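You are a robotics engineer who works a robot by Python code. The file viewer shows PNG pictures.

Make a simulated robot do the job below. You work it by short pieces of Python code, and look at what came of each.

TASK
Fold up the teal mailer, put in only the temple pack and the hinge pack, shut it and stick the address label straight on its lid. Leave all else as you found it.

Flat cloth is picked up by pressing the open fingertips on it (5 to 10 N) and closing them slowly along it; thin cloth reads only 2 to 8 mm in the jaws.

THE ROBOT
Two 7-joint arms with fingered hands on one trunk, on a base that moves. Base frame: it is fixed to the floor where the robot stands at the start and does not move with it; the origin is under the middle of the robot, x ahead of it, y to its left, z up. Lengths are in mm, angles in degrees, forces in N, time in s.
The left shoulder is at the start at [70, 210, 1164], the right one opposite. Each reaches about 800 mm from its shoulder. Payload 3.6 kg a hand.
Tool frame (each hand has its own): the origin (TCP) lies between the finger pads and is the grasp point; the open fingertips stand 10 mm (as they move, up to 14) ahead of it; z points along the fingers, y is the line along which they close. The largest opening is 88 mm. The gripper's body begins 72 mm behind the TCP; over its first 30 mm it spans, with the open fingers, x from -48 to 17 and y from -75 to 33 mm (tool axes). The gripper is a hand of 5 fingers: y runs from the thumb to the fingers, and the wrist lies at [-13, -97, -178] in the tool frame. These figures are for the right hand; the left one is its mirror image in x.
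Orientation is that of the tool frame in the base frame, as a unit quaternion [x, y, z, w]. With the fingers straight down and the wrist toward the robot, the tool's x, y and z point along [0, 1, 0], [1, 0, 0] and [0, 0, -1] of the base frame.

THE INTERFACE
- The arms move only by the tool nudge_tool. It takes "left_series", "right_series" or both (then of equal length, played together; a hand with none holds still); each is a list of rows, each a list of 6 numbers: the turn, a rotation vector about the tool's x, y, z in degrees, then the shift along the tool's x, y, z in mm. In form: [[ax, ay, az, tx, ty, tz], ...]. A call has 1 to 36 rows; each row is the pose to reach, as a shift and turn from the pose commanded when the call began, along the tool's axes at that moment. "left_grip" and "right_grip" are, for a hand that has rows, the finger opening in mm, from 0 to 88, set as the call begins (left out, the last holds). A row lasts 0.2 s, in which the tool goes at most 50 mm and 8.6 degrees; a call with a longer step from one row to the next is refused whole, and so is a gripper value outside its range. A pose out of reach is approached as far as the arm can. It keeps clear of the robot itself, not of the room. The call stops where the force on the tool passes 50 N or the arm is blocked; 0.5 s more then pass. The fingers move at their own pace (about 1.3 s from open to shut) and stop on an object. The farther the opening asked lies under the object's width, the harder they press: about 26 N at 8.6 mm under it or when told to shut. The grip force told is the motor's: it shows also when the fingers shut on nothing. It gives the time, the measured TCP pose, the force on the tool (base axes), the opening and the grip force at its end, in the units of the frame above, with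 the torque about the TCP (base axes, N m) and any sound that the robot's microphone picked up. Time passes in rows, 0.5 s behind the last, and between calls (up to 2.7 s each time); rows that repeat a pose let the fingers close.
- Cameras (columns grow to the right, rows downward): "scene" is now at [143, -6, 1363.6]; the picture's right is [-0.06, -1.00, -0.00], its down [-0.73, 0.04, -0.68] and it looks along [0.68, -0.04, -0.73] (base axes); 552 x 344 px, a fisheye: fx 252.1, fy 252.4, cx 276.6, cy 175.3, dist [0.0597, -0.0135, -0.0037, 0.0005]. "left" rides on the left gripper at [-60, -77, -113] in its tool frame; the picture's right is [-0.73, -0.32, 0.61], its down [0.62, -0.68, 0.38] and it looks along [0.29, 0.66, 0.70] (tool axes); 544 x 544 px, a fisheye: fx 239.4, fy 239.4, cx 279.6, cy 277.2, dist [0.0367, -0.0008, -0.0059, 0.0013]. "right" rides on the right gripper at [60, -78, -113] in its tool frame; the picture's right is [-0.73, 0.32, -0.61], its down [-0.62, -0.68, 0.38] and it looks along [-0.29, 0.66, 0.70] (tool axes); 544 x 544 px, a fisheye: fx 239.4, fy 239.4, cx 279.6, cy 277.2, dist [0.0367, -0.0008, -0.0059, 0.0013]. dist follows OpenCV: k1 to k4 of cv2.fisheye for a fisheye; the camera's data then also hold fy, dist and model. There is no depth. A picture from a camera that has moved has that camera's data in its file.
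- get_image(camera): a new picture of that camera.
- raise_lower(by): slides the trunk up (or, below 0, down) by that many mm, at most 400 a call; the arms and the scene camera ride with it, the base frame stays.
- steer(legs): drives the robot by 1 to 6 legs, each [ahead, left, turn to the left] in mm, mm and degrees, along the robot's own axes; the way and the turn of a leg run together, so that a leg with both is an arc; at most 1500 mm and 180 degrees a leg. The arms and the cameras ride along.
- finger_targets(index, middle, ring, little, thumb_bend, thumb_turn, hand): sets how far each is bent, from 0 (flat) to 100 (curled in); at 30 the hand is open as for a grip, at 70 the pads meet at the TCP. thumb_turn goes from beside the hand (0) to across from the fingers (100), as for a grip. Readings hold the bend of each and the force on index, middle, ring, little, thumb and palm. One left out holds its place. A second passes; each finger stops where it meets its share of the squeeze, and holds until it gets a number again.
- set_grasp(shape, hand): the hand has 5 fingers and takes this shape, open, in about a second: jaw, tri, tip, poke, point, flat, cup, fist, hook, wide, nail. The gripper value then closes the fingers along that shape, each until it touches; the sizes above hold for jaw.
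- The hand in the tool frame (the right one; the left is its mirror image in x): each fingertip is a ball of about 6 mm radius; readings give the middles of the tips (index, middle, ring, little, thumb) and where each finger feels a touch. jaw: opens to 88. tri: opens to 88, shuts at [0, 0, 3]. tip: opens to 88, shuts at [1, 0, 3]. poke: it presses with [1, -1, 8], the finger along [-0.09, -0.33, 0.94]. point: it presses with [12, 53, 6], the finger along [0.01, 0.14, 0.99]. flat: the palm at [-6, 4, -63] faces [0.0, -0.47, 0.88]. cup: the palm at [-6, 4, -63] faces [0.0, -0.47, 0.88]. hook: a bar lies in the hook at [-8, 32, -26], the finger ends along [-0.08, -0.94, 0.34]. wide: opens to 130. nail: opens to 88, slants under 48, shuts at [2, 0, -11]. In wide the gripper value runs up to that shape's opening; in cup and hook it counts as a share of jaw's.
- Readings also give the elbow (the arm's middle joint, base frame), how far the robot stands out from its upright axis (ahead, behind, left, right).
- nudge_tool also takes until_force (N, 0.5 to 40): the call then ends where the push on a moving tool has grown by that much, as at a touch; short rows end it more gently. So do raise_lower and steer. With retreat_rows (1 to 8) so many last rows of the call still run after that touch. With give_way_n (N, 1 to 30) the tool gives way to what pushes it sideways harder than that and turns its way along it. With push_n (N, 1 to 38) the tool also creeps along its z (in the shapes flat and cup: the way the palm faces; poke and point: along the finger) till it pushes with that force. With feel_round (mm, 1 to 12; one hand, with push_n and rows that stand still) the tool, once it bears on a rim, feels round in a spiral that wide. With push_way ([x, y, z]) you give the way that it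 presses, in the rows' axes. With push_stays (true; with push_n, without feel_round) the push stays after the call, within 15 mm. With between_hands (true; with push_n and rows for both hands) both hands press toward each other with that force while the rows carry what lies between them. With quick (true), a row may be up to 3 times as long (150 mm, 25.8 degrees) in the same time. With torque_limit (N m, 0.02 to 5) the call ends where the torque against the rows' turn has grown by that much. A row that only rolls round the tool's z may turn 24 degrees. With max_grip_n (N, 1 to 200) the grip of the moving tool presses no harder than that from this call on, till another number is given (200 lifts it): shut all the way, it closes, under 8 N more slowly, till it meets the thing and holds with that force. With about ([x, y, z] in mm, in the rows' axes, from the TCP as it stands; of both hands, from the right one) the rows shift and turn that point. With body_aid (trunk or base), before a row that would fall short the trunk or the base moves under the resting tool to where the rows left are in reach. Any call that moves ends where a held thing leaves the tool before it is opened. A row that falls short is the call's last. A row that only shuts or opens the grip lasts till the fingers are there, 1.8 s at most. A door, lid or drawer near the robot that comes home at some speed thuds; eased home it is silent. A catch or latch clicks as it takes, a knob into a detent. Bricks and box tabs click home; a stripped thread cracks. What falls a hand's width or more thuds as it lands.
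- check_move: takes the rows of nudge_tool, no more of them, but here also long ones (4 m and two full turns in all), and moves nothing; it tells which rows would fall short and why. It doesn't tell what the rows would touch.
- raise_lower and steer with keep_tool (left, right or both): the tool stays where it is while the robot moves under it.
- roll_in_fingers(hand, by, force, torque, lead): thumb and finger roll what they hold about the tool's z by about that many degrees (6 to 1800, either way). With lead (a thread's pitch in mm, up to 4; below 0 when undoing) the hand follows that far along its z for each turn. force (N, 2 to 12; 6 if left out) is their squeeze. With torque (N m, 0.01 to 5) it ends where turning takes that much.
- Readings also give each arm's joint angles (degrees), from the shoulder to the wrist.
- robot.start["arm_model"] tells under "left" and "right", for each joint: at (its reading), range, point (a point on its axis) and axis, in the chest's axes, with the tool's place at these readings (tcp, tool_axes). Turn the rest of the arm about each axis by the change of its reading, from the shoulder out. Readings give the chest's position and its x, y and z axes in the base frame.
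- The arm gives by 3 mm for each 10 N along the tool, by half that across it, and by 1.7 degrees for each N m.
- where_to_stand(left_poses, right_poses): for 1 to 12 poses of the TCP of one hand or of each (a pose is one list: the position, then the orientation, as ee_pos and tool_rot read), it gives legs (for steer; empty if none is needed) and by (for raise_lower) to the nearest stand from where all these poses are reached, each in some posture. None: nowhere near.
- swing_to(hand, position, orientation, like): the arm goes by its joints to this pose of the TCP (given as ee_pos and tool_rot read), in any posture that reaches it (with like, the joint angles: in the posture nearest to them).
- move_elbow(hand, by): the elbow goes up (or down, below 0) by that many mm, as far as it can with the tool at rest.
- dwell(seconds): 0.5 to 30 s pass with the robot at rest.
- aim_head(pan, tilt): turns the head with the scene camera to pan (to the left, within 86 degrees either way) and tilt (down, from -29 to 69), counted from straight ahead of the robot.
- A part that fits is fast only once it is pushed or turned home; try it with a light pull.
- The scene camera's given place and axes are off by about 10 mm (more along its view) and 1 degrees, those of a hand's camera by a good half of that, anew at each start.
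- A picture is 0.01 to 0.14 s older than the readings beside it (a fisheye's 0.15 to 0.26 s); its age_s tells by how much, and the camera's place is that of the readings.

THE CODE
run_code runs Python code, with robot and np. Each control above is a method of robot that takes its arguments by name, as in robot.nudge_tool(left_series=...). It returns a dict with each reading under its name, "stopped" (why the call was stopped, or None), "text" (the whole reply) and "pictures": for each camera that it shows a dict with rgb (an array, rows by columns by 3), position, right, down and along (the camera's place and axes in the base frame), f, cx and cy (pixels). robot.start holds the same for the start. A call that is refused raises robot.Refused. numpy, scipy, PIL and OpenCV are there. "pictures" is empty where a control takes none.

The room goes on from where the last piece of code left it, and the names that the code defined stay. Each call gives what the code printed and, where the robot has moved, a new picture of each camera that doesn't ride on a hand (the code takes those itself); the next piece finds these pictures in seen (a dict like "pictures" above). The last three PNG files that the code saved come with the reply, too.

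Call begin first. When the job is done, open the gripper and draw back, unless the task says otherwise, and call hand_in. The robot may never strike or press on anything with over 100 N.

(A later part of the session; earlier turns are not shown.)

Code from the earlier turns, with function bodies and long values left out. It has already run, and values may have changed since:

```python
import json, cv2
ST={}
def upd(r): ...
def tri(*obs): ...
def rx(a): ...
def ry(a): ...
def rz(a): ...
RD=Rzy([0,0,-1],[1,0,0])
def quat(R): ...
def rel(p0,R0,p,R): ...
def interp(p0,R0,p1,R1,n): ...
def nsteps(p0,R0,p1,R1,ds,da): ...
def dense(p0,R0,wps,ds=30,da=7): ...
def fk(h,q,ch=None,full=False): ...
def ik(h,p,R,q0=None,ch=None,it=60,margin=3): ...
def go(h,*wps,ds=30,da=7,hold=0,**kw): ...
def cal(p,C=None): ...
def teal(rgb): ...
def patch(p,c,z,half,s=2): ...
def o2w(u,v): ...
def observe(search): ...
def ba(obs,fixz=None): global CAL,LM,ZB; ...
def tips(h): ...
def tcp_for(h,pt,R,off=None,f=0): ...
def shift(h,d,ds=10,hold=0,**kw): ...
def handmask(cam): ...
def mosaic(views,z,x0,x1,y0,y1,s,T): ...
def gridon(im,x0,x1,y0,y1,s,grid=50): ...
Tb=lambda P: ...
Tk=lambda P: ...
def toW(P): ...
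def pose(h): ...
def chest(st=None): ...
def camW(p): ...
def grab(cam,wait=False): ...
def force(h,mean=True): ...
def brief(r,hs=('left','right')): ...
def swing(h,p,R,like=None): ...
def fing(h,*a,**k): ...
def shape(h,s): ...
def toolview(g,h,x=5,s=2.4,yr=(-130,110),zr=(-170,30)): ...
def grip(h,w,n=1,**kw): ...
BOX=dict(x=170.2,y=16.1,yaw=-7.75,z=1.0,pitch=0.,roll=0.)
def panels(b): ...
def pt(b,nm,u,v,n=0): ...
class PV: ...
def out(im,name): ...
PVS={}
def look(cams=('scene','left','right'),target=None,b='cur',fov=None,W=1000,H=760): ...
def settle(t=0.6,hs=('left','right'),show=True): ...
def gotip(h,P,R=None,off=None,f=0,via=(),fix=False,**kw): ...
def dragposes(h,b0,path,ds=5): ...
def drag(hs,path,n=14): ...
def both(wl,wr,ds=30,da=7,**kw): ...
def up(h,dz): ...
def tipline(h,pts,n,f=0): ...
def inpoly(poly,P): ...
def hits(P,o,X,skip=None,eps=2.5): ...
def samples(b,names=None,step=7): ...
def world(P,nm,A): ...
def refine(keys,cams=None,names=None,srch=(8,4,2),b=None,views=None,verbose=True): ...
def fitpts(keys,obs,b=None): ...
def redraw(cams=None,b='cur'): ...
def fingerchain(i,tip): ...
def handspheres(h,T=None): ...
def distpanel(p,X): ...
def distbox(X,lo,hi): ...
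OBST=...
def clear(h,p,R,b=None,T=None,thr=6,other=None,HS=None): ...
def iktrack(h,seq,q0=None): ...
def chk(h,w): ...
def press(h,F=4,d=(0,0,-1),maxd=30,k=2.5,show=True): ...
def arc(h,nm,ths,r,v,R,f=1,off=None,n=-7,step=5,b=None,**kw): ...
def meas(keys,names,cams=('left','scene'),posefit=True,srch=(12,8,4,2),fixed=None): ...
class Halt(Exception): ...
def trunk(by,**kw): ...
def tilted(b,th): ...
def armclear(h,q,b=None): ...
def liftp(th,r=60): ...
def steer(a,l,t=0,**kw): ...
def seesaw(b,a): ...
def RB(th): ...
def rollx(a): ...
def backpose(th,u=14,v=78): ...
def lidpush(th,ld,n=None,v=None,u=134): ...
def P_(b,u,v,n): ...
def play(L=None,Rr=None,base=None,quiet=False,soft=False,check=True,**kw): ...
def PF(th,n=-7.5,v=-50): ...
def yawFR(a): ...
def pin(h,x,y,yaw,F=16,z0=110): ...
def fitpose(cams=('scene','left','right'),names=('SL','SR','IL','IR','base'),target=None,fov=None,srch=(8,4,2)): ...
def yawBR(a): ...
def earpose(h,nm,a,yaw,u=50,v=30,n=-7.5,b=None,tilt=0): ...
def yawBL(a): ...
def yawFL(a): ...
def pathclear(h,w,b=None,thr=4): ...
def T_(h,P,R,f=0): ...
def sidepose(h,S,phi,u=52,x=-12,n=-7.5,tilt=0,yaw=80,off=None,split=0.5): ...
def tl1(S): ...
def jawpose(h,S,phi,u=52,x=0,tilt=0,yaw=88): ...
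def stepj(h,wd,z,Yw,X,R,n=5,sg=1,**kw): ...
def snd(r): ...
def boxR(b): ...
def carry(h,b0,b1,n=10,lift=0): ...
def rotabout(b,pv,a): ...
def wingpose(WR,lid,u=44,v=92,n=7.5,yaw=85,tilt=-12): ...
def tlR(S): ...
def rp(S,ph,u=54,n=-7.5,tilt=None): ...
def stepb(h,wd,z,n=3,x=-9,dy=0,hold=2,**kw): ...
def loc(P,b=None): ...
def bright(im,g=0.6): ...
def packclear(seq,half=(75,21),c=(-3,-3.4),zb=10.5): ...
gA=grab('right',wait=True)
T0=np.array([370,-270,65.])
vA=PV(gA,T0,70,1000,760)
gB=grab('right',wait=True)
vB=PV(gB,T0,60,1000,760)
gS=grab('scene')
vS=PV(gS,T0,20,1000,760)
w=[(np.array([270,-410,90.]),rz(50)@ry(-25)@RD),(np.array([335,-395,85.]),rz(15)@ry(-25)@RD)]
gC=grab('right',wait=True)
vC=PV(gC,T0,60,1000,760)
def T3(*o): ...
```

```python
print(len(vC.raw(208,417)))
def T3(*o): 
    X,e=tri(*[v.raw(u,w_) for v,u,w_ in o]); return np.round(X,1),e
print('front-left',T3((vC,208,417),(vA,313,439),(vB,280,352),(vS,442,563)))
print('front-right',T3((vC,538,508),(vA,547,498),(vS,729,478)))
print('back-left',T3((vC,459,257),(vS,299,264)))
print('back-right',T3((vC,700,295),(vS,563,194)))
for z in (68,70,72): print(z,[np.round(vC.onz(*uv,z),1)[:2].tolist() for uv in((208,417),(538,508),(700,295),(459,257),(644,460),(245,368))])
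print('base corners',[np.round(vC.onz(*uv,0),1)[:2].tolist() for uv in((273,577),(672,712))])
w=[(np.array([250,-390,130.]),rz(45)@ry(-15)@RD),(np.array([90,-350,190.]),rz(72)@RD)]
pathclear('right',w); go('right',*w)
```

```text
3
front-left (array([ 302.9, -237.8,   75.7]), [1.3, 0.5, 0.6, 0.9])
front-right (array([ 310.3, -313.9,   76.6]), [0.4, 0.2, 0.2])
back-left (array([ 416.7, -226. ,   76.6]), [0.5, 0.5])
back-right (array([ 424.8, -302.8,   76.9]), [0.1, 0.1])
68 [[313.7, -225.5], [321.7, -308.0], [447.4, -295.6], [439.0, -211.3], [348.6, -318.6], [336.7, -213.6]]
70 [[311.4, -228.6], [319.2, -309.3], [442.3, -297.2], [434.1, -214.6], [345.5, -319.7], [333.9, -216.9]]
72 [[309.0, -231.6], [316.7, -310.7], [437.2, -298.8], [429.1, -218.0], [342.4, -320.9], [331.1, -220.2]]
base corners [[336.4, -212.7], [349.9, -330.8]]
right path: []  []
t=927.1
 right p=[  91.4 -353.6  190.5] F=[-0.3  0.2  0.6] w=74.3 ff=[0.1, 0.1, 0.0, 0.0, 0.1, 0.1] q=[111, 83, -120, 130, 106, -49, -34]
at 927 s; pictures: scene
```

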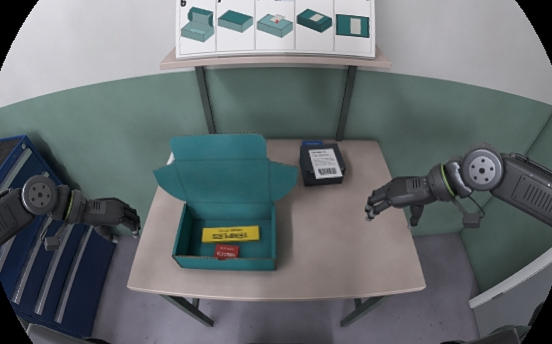

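```python
OBST['disp']=([331,-335,0],[480,-203,78]); OBST['label']=([302,-315,74],[425,-226,78])
trunk(50); steer(-10,120)
def stick(h):
    shape(h,'poke')
    for _ in range(3): fing(h,index=0)
    print(h,ST[h+'_fingertips'][0])
stick('left'); stick('right')
look(target=pt(BOX,'base',40,0,130),fov={'scene':50,'left':90,'right':90})
refine('x y yaw',srch=(10,5,2)); refine('x y yaw F B lid WR WL tuck',srch=(4,2))
redraw(['scene','left','right'])
print(pose('left')[0],pose('right')[0])
```

```text
chest [-280.39 -126.41  456.4 ] None
chest [-290.54   -9.04  455.6 ] [163.1, 265.7, -14.5] None
left [-4.4, 20.5, 7.3]
right [6.9, 48.6, 2.3]
{'x': 142.1, 'y': -5.9, 'yaw': 0.7} n [559, 631, 511] med 0.45
{'x': 142.0, 'y': -6.1, 'yaw': 0.7, 'F': 93.2, 'B': 83.9, 'lid': 1.7, 'WR': -1.9, 'WL': 1.0, 'tuck': 4.5} n [578, 629, 516] med 0.46
[ 61.58 313.72 203.5 ] [  79.99 -233.74  241.7 ]
at 942 s; pictures: scene, a.png, b.png, c.png
```

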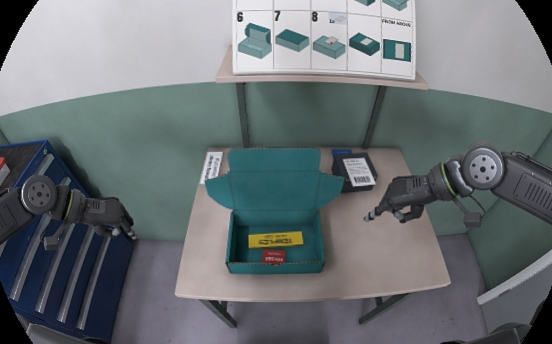

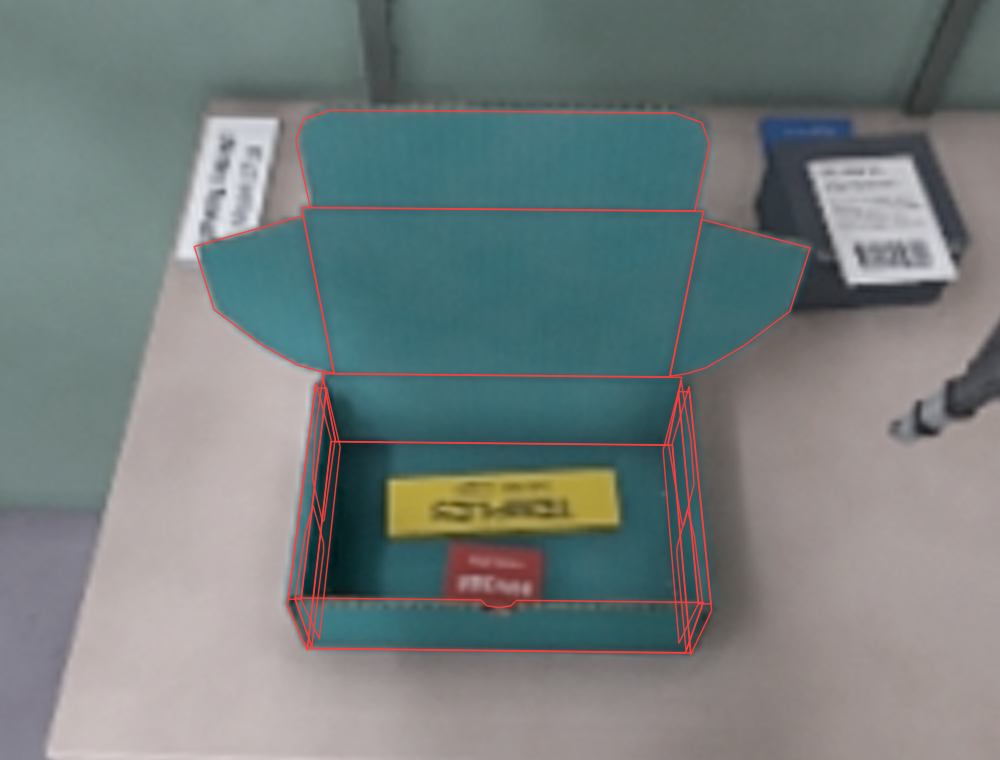

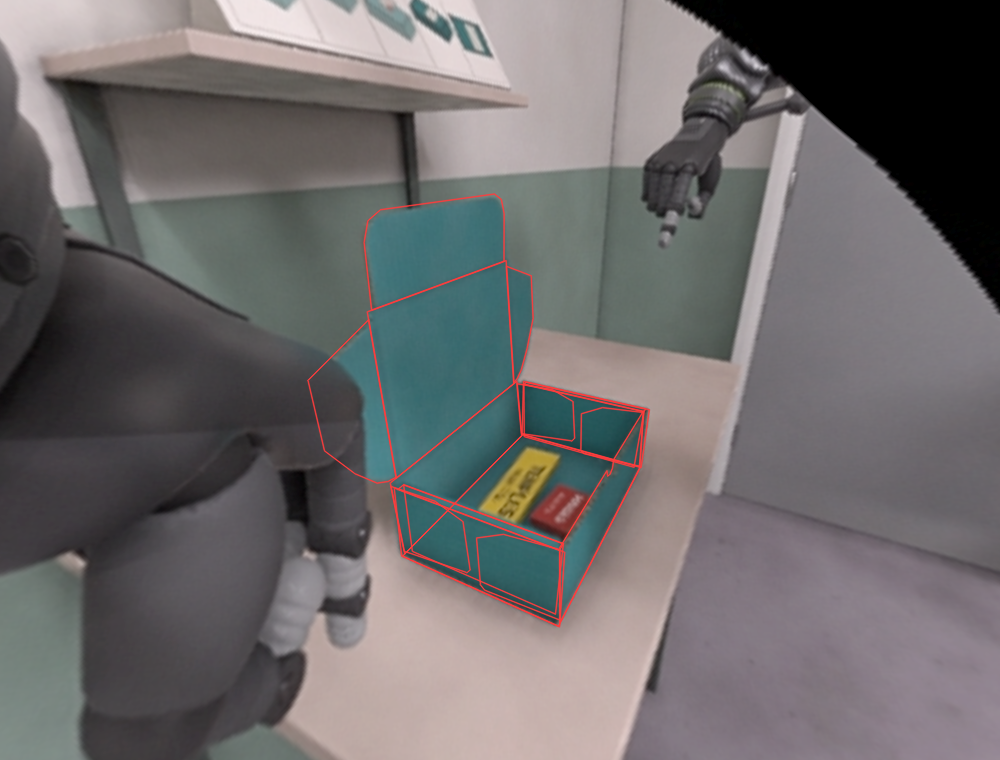

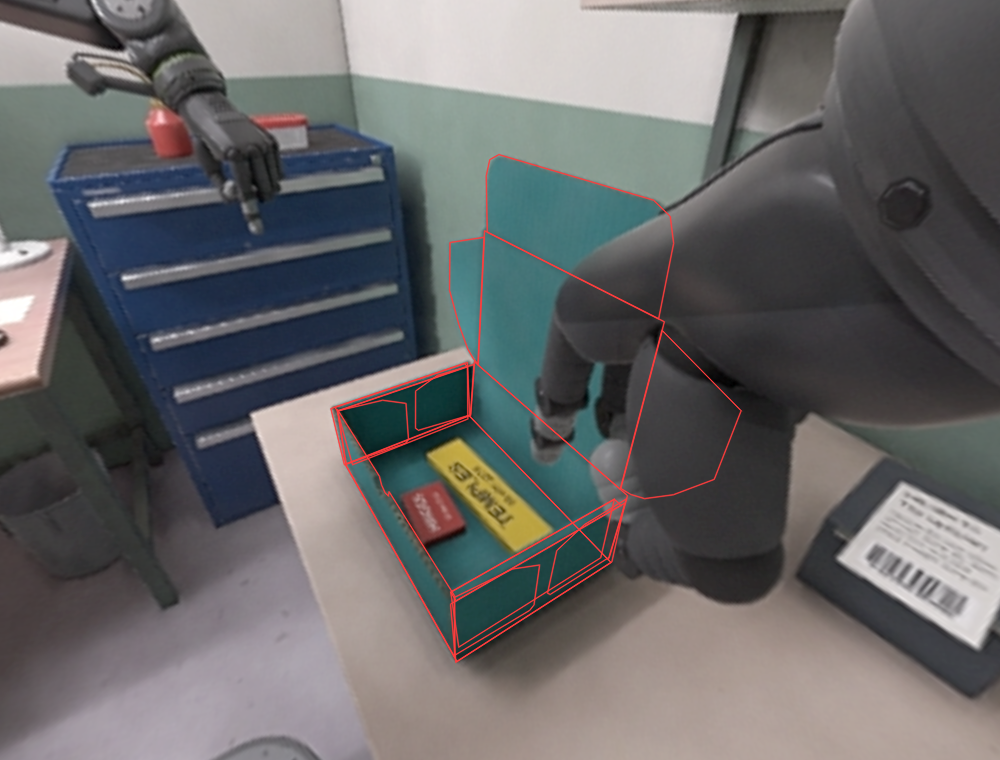

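```python
r=play(L=[pose('left')],Rr=[pose('right')],max_grip_n=200,quiet=True)
for h in('left','right'):
    for _ in range(4):
        fing(h,index=0)
        if ST[h+'_fingertips'][0][1]>78: break
    print(h,ST[h+'_fingertips'][0])
OFFL=np.array([-10.4,81.3,-21.]); OFFR=np.array([10.4,81.3,-21.])
BOX.update(tuck=2,F=91.5)
def spose(h,P,yaw,tilt):
    R=rz(BOX['yaw']+yaw)@ry(tilt)@RD; return (np.array(P)-R@(OFFL if h=='left' else OFFR),R)
def tuckpose(t,lid=None,u=54,y=-20,yaw=None,tilt=None,n=-7.5,B=None):
    b=dict(BOX,tuck=t,lid=BOX['lid'] if lid is None else lid,B=BOX['B'] if B is None else B)
    return spose('right',pt(b,'tuck',u,y,n),np.interp(t,[0,90],[106,85]) if yaw is None else yaw,np.interp(t,[0,45,90],[-12,-5,12]) if tilt is None else tilt),b
sup=spose('left',pt(BOX,'lid',117,15,7.5),-48,-30)
print('sup',np.round(sup[0]),clear('left',*sup),clear('left',*sup,dict(BOX,tuck=97)))
q,e,ea=ik('left',*sup); print(np.round(q),e,ea,armclear('left',q))
q=None
for t in (-20,0,20,45,70,95):
    x,b=tuckpose(t); q,e,ea=ik('right',*x,q0=q); print(t,np.round(x[0]),clear('right',*x,b,other=sup),np.round(q),round(e),armclear('right',q,b))
```

```text
left [-9.2, 80.1, -19.0]
right [9.3, 80.7, -21.6]
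sup [192.  61. 133.] ['lid/idx3:-0'] ['lid/idx3:-0', 'tuck/palm:5']
[ 33.  50. -63. 113.  27. -20.  26.] 2.278173318171838e-13 1.0318550417491635e-14 ('WL', 103)
-20 [296. -93. 227.] ['tuck/idx3:1'] [  86.   21. -101.   45.  146.  -78.  -94.] 0 ('shelf', 27)
0 [279. -94. 234.] ['tuck/idx3:2'] [ 81.  27. -86.  55. 133. -78. -86.] 0 ('shelf', 44)
20 [254. -98. 239.] ['tuck/idx3:2'] [ 79.  34. -82.  72. 124. -72. -73.] 0 ('shelf', 81)
45 [ 225. -103.  236.] ['tuck/idx3:2'] [ 79.  41. -82.  86. 117. -65. -60.] 0 ('shelf', 123)
70 [ 200. -108.  233.] ['tuck/idx3:2'] [ 84.  44. -89.  97. 107. -62. -43.] 0 ('tuck', 144)
95 [ 185. -110.  221.] ['tuck/idx3:1'] [ 89.  43. -96. 102. 100. -62. -30.] 0 ('tuck', 154)
at 947 s; pictures: scene
```

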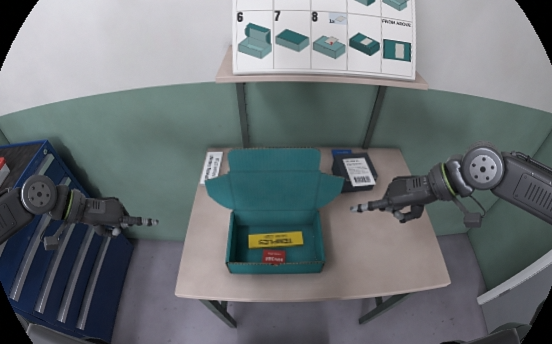

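```python
def tuckpose(t,lid=None,u=54,y=-35,yaw=None,tilt=None,n=-7.5,B=None):
    b=dict(BOX,tuck=t,lid=BOX['lid'] if lid is None else lid,B=BOX['B'] if B is None else B)
    return spose('right',pt(b,'tuck',u,y,n),np.interp(t,[0,90],[100,85]) if yaw is None else yaw,np.interp(t,[0,45,90],[-20,-8,10]) if tilt is None else tilt),b
sup=spose('left',pt(BOX,'lid',117,-22,7.5),-48,-38)
print('sup',np.round(sup[0]),clear('left',*sup),clear('left',*sup,dict(BOX,tuck=97),thr=10))
q,e,ea=ik('left',*sup); print(np.round(q),e,ea,armclear('left',q))
q=None
for t in (-15,0,10,20,30,45,70,95):
    x,b=tuckpose(t); q,e,ea=ik('right',*x,q0=q); print(t,np.round(x[0]),clear('right',*x,b,other=sup),np.round(q),round(e),armclear('right',q,b))
x0=tuckpose(-15)[0]
wr=[(x0[0]+[-90,-150,20],rz(85)@ry(-15)@RD),(x0[0]+[0,-110,5],x0[1]),x0]
wl=[(sup[0]+[-90,110,25],sup[1]),(sup[0]+[-25,20,0],sup[1]),sup]
pathclear('right',wr); pathclear('left',wl); chk('right',wr); chk('left',wl)
```

```text
sup [199.  18. 125.] ['lid/idx3:-1'] ['lid/idx3:-1', 'lid/lit1:7', 'lid/ring2:9', 'tuck/flange:10']
[ 22.  39. -53. 108.  25. -16.  16.] 1.1104716867356348e-13 2.6956694779323973e-14 ('RL', 88)
-15 [ 284. -106.  219.] ['tuck/idx3:2'] [ 72.  29. -73.  54. 129. -78. -86.] 0 ('shelf', 52)
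0 [ 270. -106.  224.] ['tuck/idx3:2'] [ 71.  32. -72.  61. 129. -76. -83.] 0 ('shelf', 64)
10 [ 259. -109.  228.] ['tuck/idx3:2'] [ 71.  36. -73.  69. 126. -72. -77.] 0 ('shelf', 79)
20 [ 248. -111.  231.] ['tuck/idx3:2'] [ 72.  39. -74.  75. 124. -70. -72.] 0 ('shelf', 95)
30 [ 237. -114.  232.] ['tuck/idx3:2'] [ 72.  42. -75.  81. 121. -67. -67.] 0 ('shelf', 110)
45 [ 221. -117.  232.] ['tuck/idx3:2'] [ 74.  45. -78.  89. 116. -64. -59.] 0 ('shelf', 133)
70 [ 199. -123.  229.] ['tuck/idx3:2'] [ 81.  47. -86.  98. 107. -61. -45.] 0 ('tuck', 149)
95 [ 186. -125.  218.] ['tuck/idx3:1'] [ 86.  46. -93. 102. 101. -61. -33.] 0 ('tuck', 156)
right path: []  []
left path: [['lid/idx3:-1']]  []
every row is in reach
every row is in reach
at 947 s; pictures: scene
```

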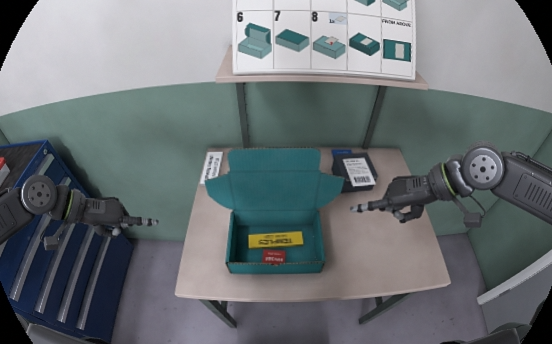

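```python
wl[-1]=(sup[0]+[-3,0,0],sup[1])
go('left',*wl,quiet=True)
go('right',*wr,quiet=True,hold=1)
settle()
look(target=pt(BOX,'lid',130,-20,0),fov={'scene':40,'left':90,'right':90})
print(tips('left')[0],tips('right')[0])
```

```text
t=954.4
 left p=[192.   19.2 123.2] Fm=[0.2 0.  0.1] w=69.3 ff=[0.0, 0.0, 0.1, 0.0, 0.1, 0.1] q=[46, 47, -86, 110, 141, 19, -85]
 right p=[ 287.1 -105.6  219.9] Fm=[0.  0.4 0. ] w=68.7 ff=[0.0, 0.0, 0.0, 0.1, 0.0, 0.0] q=[81, 30, -94, 55, 148, -71, -92]
  * the right wrist leant on something, up to 5 N: 
[220.04 -24.49 188.77] [265.4  -40.1  267.86]
at 954 s; pictures: scene, a.png, b.png, c.png
```

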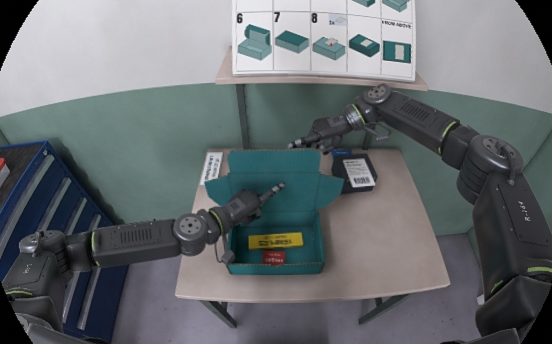

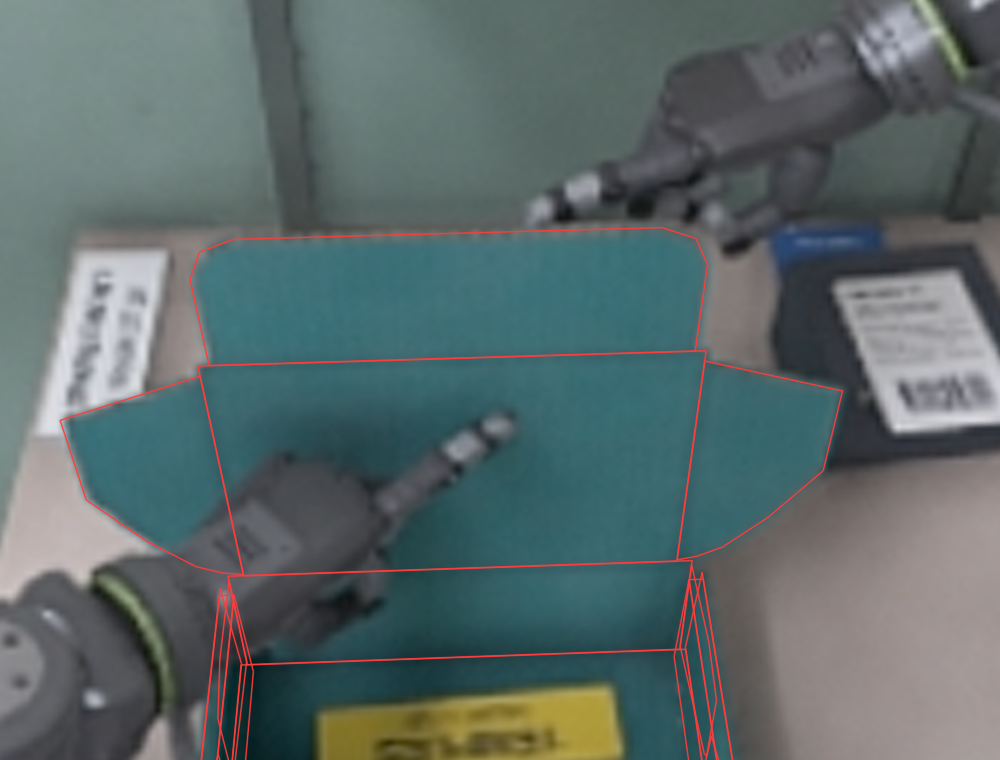

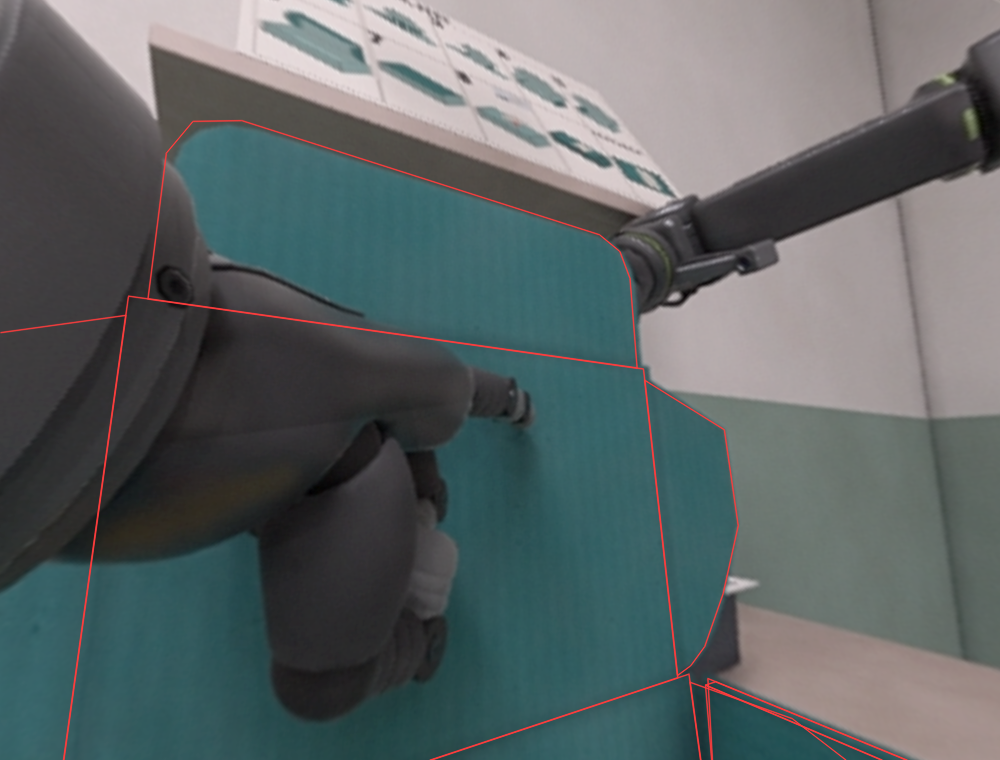

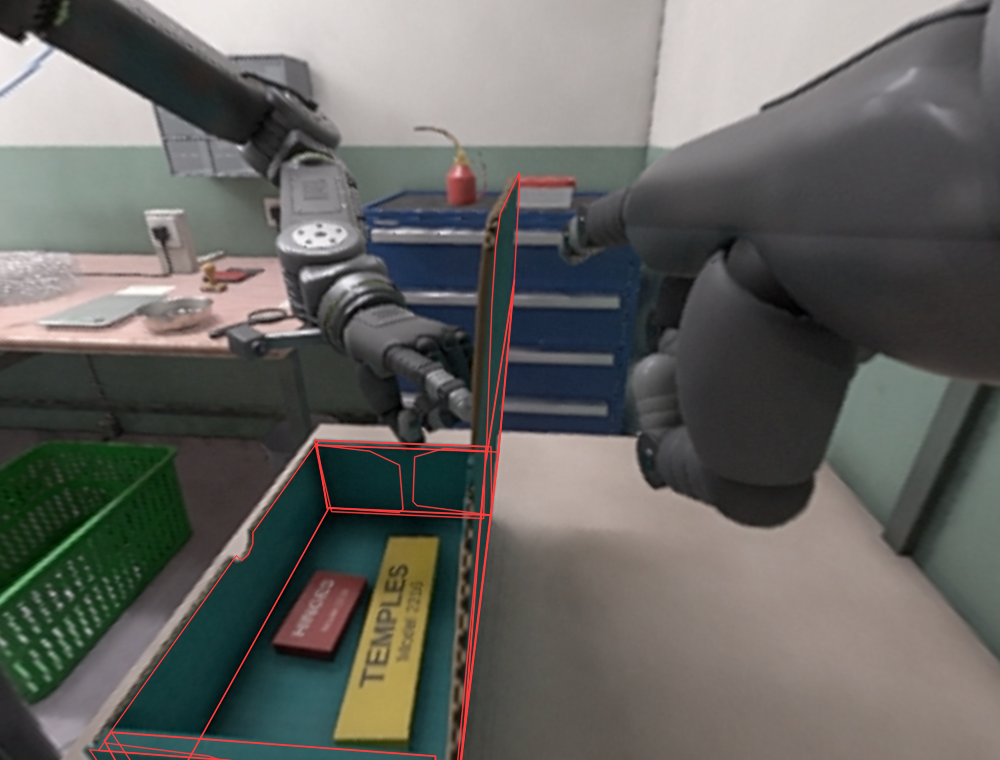

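```python
print([k for k in ST if 'leant' in k], ST.get('stops so far'))
vL,vS2=PVS['left'],PVS['scene']
gs=vS2.g
big=cv2.resize(gs['rgb'][50:180,200:460],None,fx=4,fy=4,interpolation=cv2.INTER_CUBIC)
p,R,pts,axs=fk('right',ST['right_joint angles'],full=True); print(np.round(pts))
print('shelf FL top',tri(vL.raw(150,27),(gs,215.5,77)),'bottom',tri(vL.raw(152,45),(gs,216,82)))
out(big,'a.png')
gr=PVS['right'].g; out(gr['rgb'].repeat(2,0).repeat(2,1),'b.png')
out(PV(vL.g,np.array([370,-250,370.]),30,1000,760).im,'c.png')
```

```text
['the right wrist leant on something, up to 25 N', 'the right wrist leant on something, up to 5 N'] 1
[[-220. -150.  460.]
 [-220. -218.  460.]
 [-141. -264.  448.]
 [  56. -347.  415.]
 [ 151. -335.  396.]
 [ 326. -252.  356.]
 [ 318. -206.  326.]]
shelf FL top (array([353.7 , 122.18, 400.41]), [0.3, 0.3]) bottom (array([351.52, 121.16, 388.94]), [0.8, 0.8])
at 954 s; pictures: a.png, b.png, c.png
```

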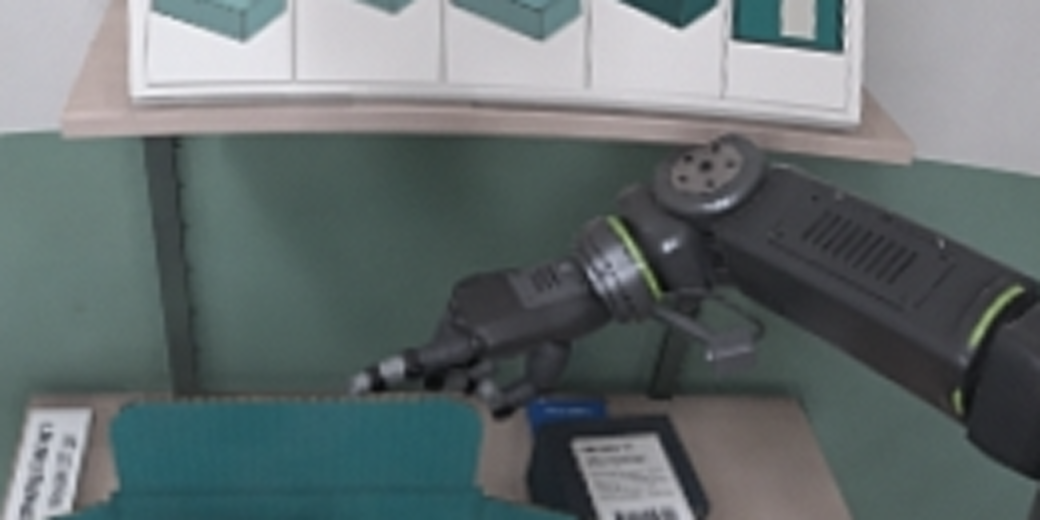

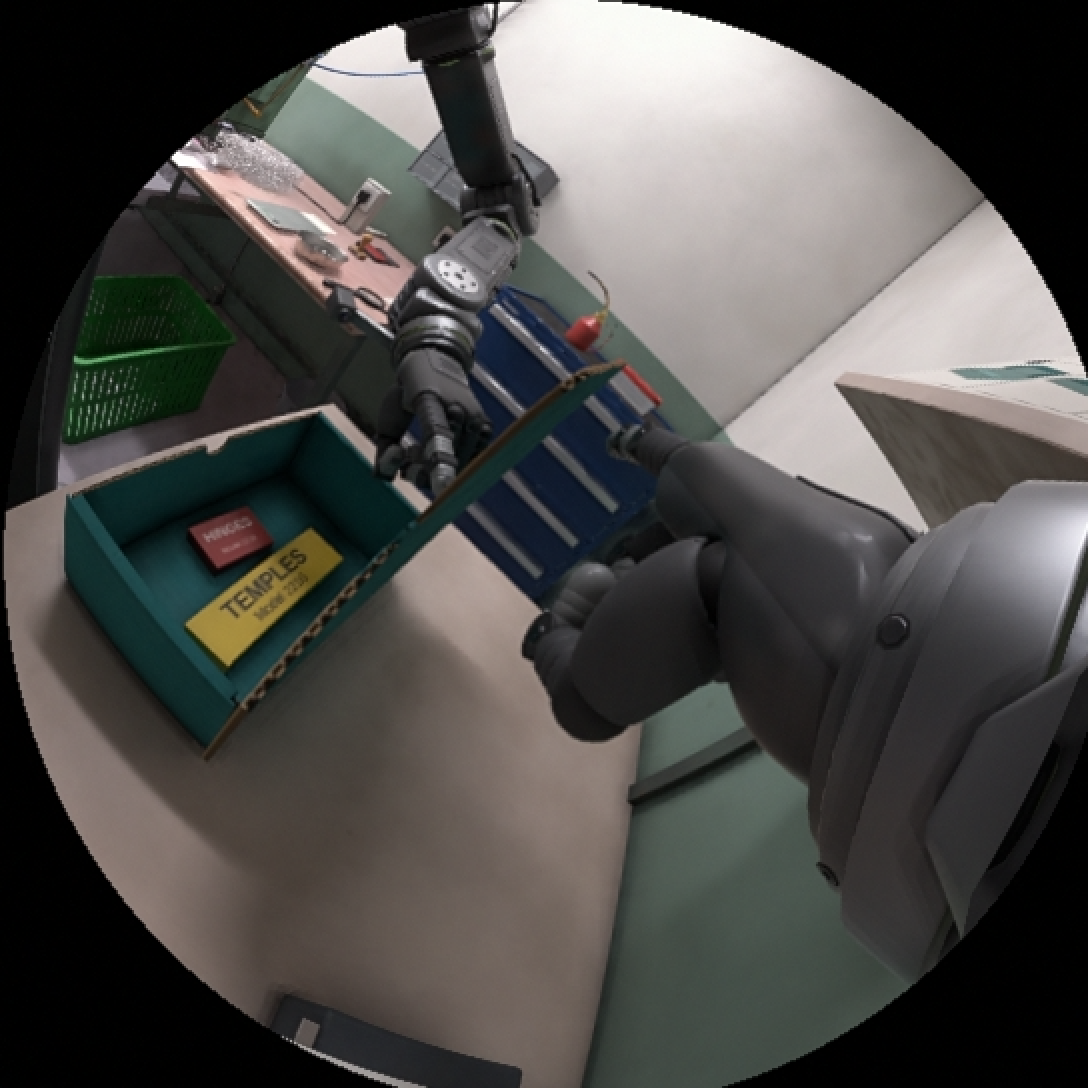

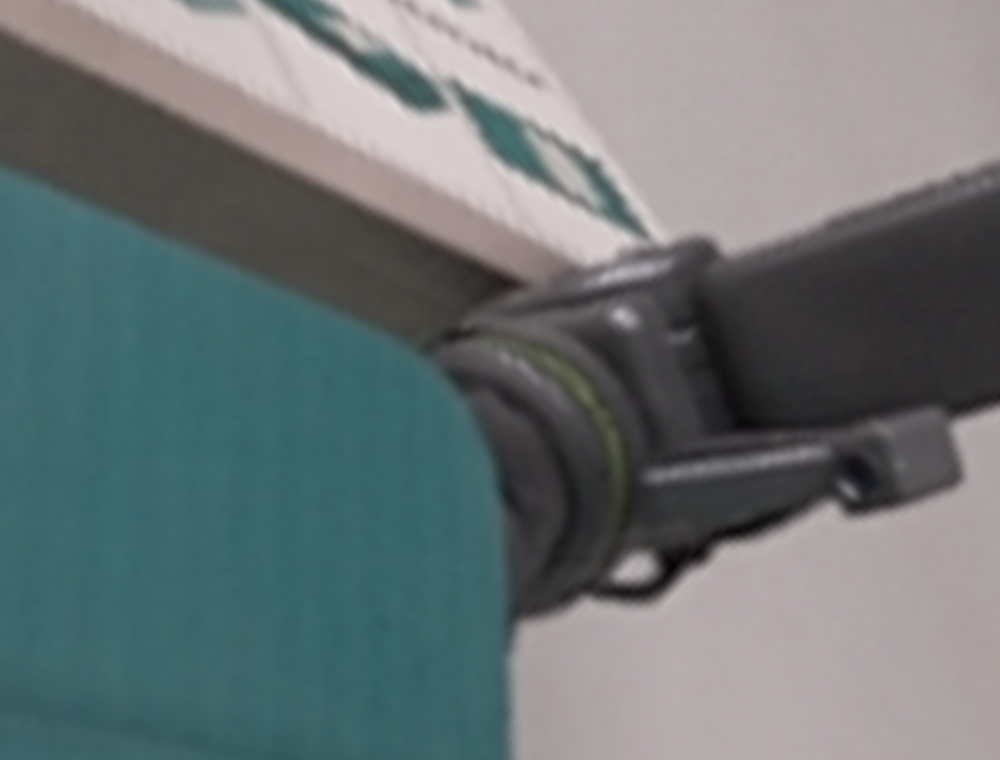

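```python
OBST['shelf']=([349,-400,382],[570,125,405]); OBST['card']=([360,-350,400],[570,110,700])
_upd0=upd
LEANT=[]
def upd(r):
    k=[x for x in r if 'leant' in x]
    if k: LEANT.append((r.get('time'),k)); print('!!!',k)
    return _upd0(r)
for k in [k for k in ST if 'leant' in k]: del ST[k]
_play_old=play
def play(*a,**kw):
    n=len(LEANT); r=_play_old(*a,**kw)
    if len(LEANT)>n and not kw.get('soft'): raise Halt('arm touched something')
    return r
x,b=tuckpose(-2,yaw=96,tilt=-24,n=-9)
q,e,ea=ik('right',*x); print(np.round(x[0]),clear('right',*x,other=pose('left')),np.round(q),armclear('right',q))
r=go('right',x,soft=True,hold=1)
settle()
print(ST.get('stops so far'),LEANT)
```

```text
[ 269. -104.  218.] ['shelf/wrist:1'] [ 64.  34. -65.  65. 127. -72. -81.] ('shelf', 12)
t=955.4
 right p=[ 269.6 -103.   218. ] F=[ 0.2  0.6 -0.4] w=68.3 ff=[0.0, 0.0, 0.1, 0.1, 0.0, 0.0] q=[78, 37, -90, 66, 147, -65, -88]
t=956.0
 left p=[192.   19.4 123.3] Fm=[-0.  -0.   0.3] w=69.2 ff=[0.0, 0.0, 0.1, 0.0, 0.0, 0.1] q=[47, 47, -87, 110, 142, 19, -85]
 right p=[ 267.9 -101.9  218.6] Fm=[ 0.3 -0.3 -0. ] w=68.3 ff=[0.0, 0.0, 0.1, 0.0, 0.0, 0.0] q=[78, 37, -90, 66, 147, -65, -88]
1 []
at 956 s; pictures: scene
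```

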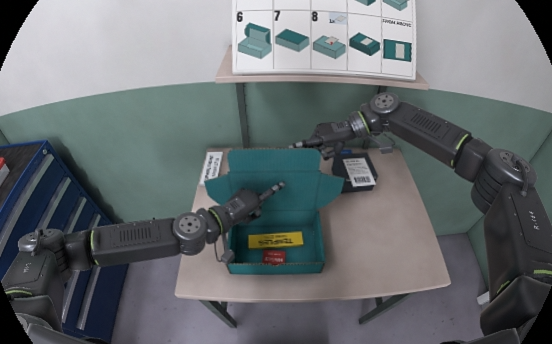

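```python
def tp(t,**kw): return tuckpose(t,yaw=np.interp(t,[0,90],[96,85]),tilt=np.interp(t,[0,45,90],[-24,-10,10]),**kw)
for t in (5,15,30,45):
    x,b=tp(t); print(t,clear('right',*x,b,other=pose('left'),thr=15))
w=[tp(t)[0] for t in np.arange(5,51,5)]
r=go('right',*w,until_force=8)
settle()
BOX.update(tuck=35,lid=6,B=87)
look(target=pt(BOX,'lid',100,-20,0),fov={'scene':45,'left':100,'right':110})
refine('x y yaw B lid tuck',srch=(12,8,4,2))
redraw(['scene','left','right'])
```

```text
5 ['tuck/idx3:2', 'tuck/palm:10', 'tuck/th3:14', 'shelf/wrist:6']
15 ['tuck/idx3:2', 'tuck/palm:11', 'tuck/th3:11', 'shelf/wrist:15']
30 ['tuck/idx3:2', 'tuck/th3:9', 'tuck/mid1:13', 'tuck/palm:15']
45 ['tuck/idx3:2', 'tuck/mid2:9', 'tuck/th3:10']
t=959.0
 right p=[ 212.8 -120.3  228.9] F=[ 3.2 -1.3  0.2] w=71.9 ff=[3.4, 0.1, 0.0, 0.0, 0.0, 0.0] q=[88, 48, -98, 94, 126, -51, -61]
  * left_touch: [[-7.1, 88.0, -23.4], None, None, None, None]
  * right_touch: [[16.1, 87.1, -25.5], None, None, None, None]
t=960.0
 left p=[193.1  19.  122. ] Fm=[-1.1  0.1 -1. ] w=71.6 ff=[1.6, 0.0, 0.1, 0.0, 0.0, 0.0] q=[47, 47, -86, 110, 142, 19, -85]
 right p=[ 213.  -118.2  229.3] Fm=[1.4 0.3 2. ] w=65.4 ff=[2.5, 0.0, 0.1, 0.1, 0.1, 0.0] q=[88, 48, -98, 94, 126, -51, -61]
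  * left_touch: [[-7.3, 91.3, -26.2], None, None, None, None]
  * right_touch: [[12.0, 81.1, -15.4], None, None, None, None]
{'x': 149.8, 'y': -8.5, 'yaw': 1.6, 'B': 96.9, 'lid': -4.6, 'tuck': 30.1} n [116, 134, 132] med 0.83
at 963 s; pictures: scene, a.png, b.png, c.png
```

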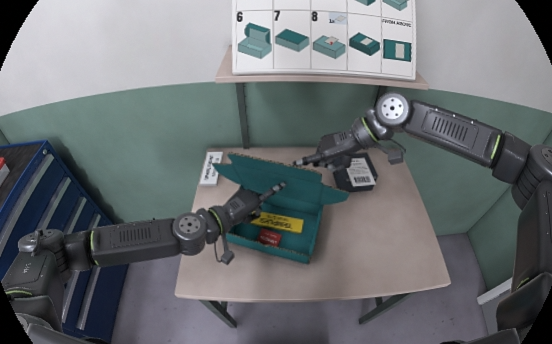

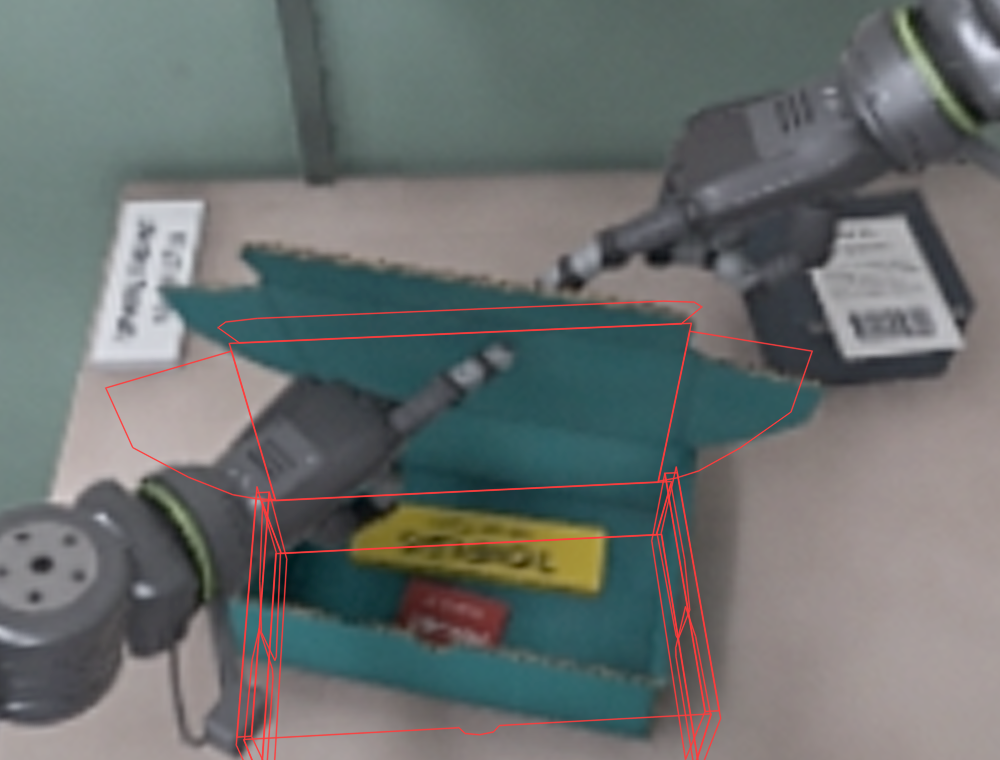

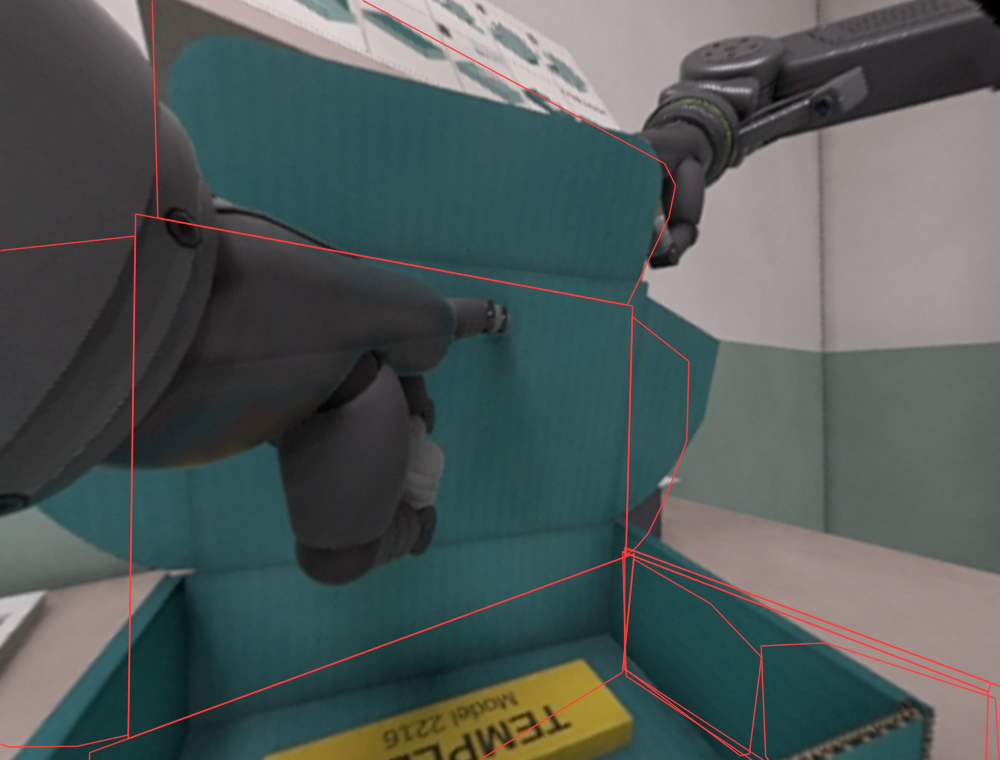

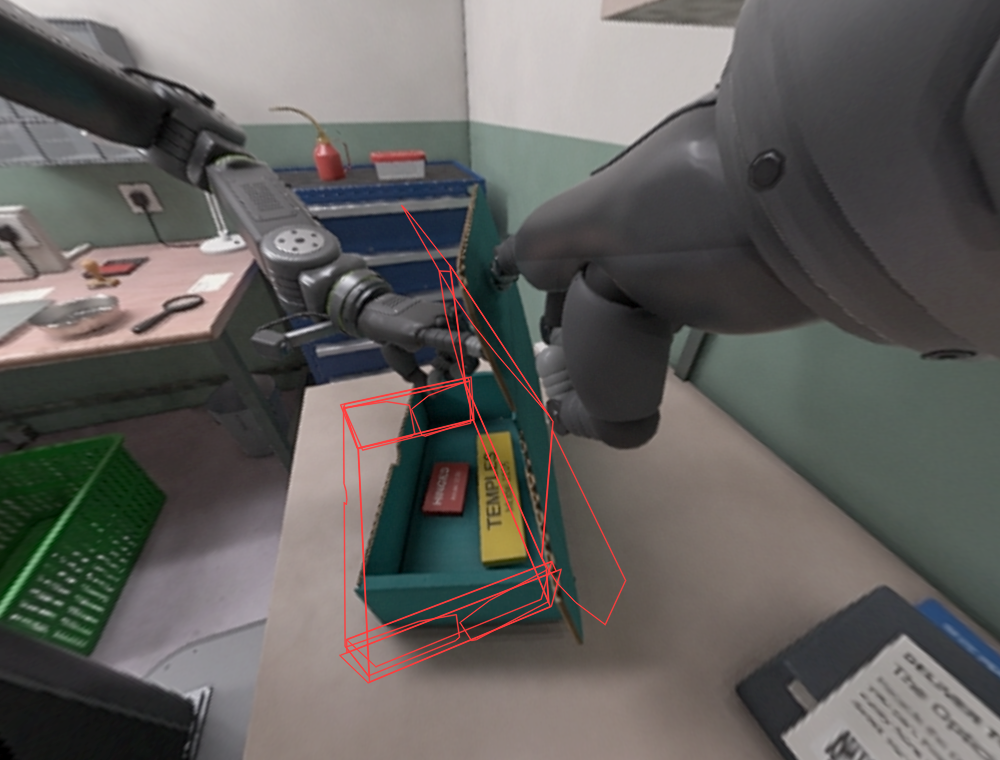

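```python
vS2,vL,vR=PVS['scene'],PVS['left'],PVS['right']
print(np.round(vS2.onz(650,737,0)),np.round(vS2.onz(232,600,74)),np.round(vS2.onz(665,683,74)),np.round(vR.onz(357,590,75)),np.round(vR.onz(565,570,75)))
```

```text
[  99. -105.    0.] [150. 118.  74.] [  97. -105.   74.] [ 89. -96.  75.] [ 230. -128.   75.]
at 963 s; pictures: none, as the robot has not moved
```

```python
BOX.update(x=193,y=-8,yaw=-13,B=90,lid=20,tuck=10,F=91,WL=0,WR=-2)
fitpts('x y yaw lid tuck',[('scene','base',-74,-118.6,650,737),('scene','F',72.3,115.4,236,602),('scene','WR',64,115,825,388),('scene','WL',64,115,160,288),('scene','tuck',69,83,262,243),('right','F',72.3,-115.4,362,583),('left','lid',144,-107.7,645,285)])
refine('x y yaw B lid tuck',srch=(8,4,2))
redraw(['scene','left','right'])
```

```text
{'x': 193.7, 'y': -5.0, 'yaw': -13.5, 'lid': 15.6, 'tuck': 13.7} res [ -2.   7. -15.  -0.   1.  -3.  -5.  -5.   5.   1.   7.  11.   4.  27.]
{'x': 198.6, 'y': -2.7, 'yaw': -14.0, 'B': 89.0, 'lid': 21.0, 'tuck': 6.5} n [389, 222, 221] med 0.7
at 963 s; pictures: a.png, b.png, c.png
```

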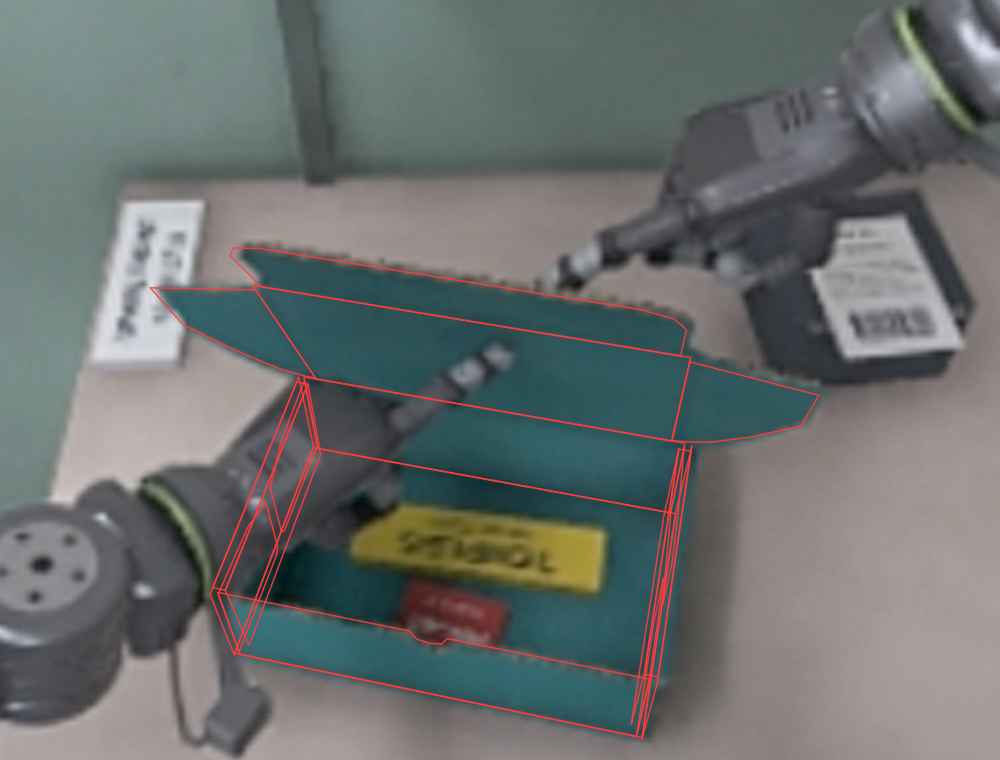

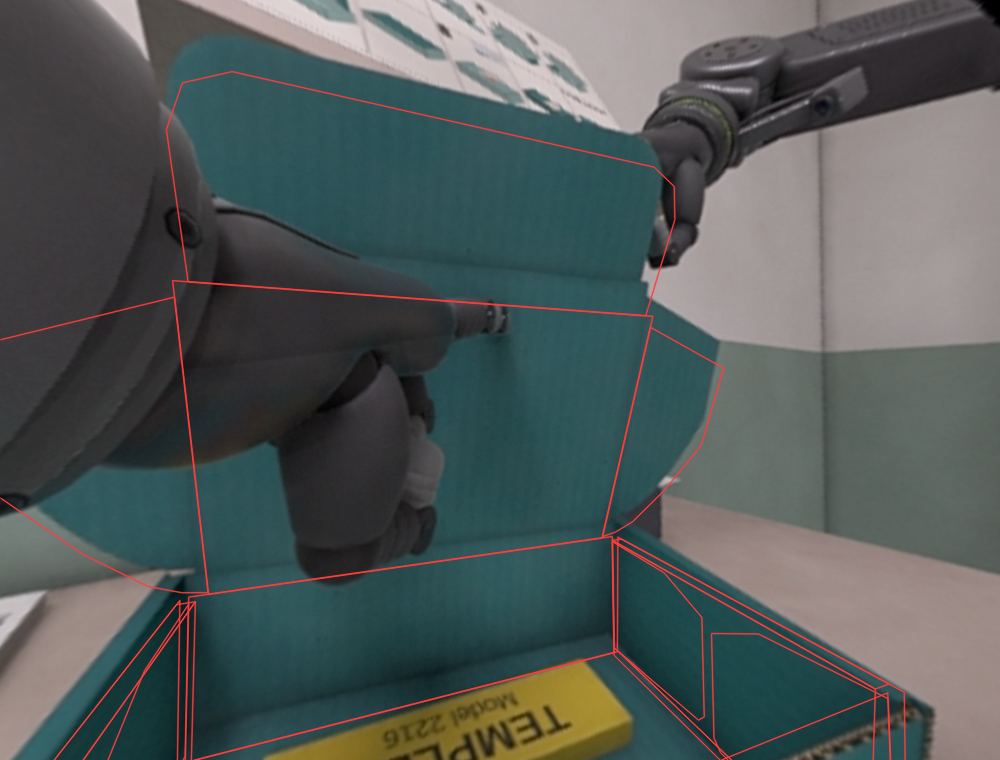

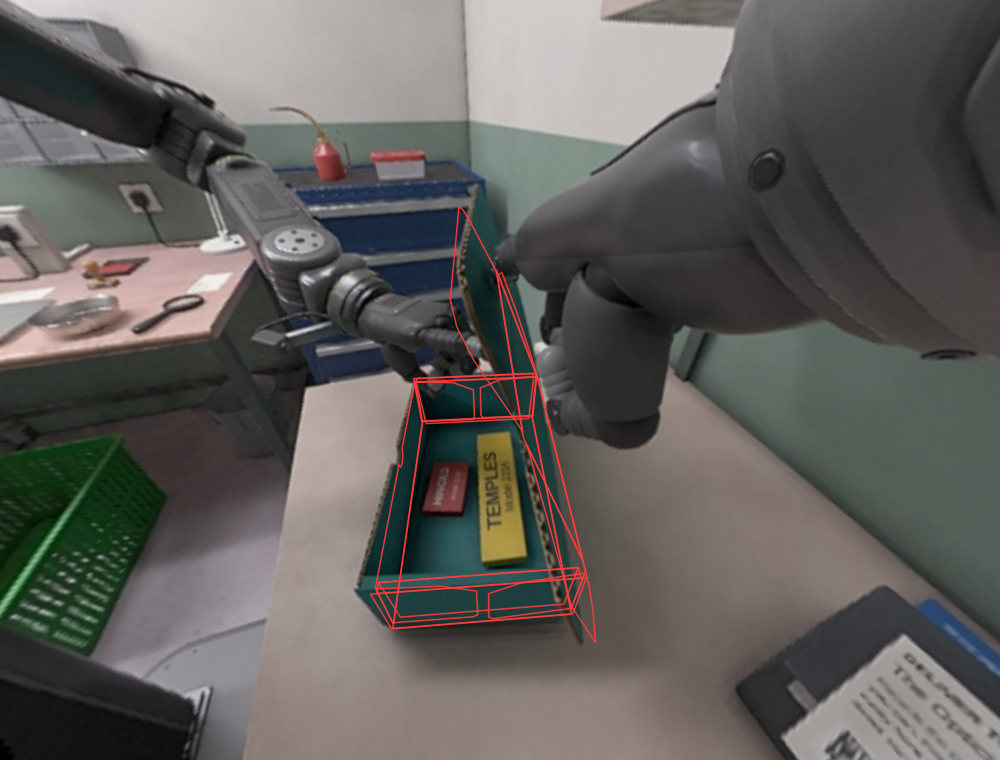

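```python
BOX.update(pitch=-5,z=7.5,lid=12,tuck=8,x=196,y=-5)
refine('x y z pitch roll yaw B lid tuck',srch=(12,8,4,2))
redraw(['scene','left','right'])
```

```text
{'x': 198.7, 'y': -3.8, 'z': 6.5, 'pitch': -5.7, 'roll': -0.7, 'yaw': -15.6, 'B': 92.9, 'lid': 2.1, 'tuck': 18.5} n [316, 401, 244] med 0.73
at 963 s; pictures: a.png, b.png, c.png
```

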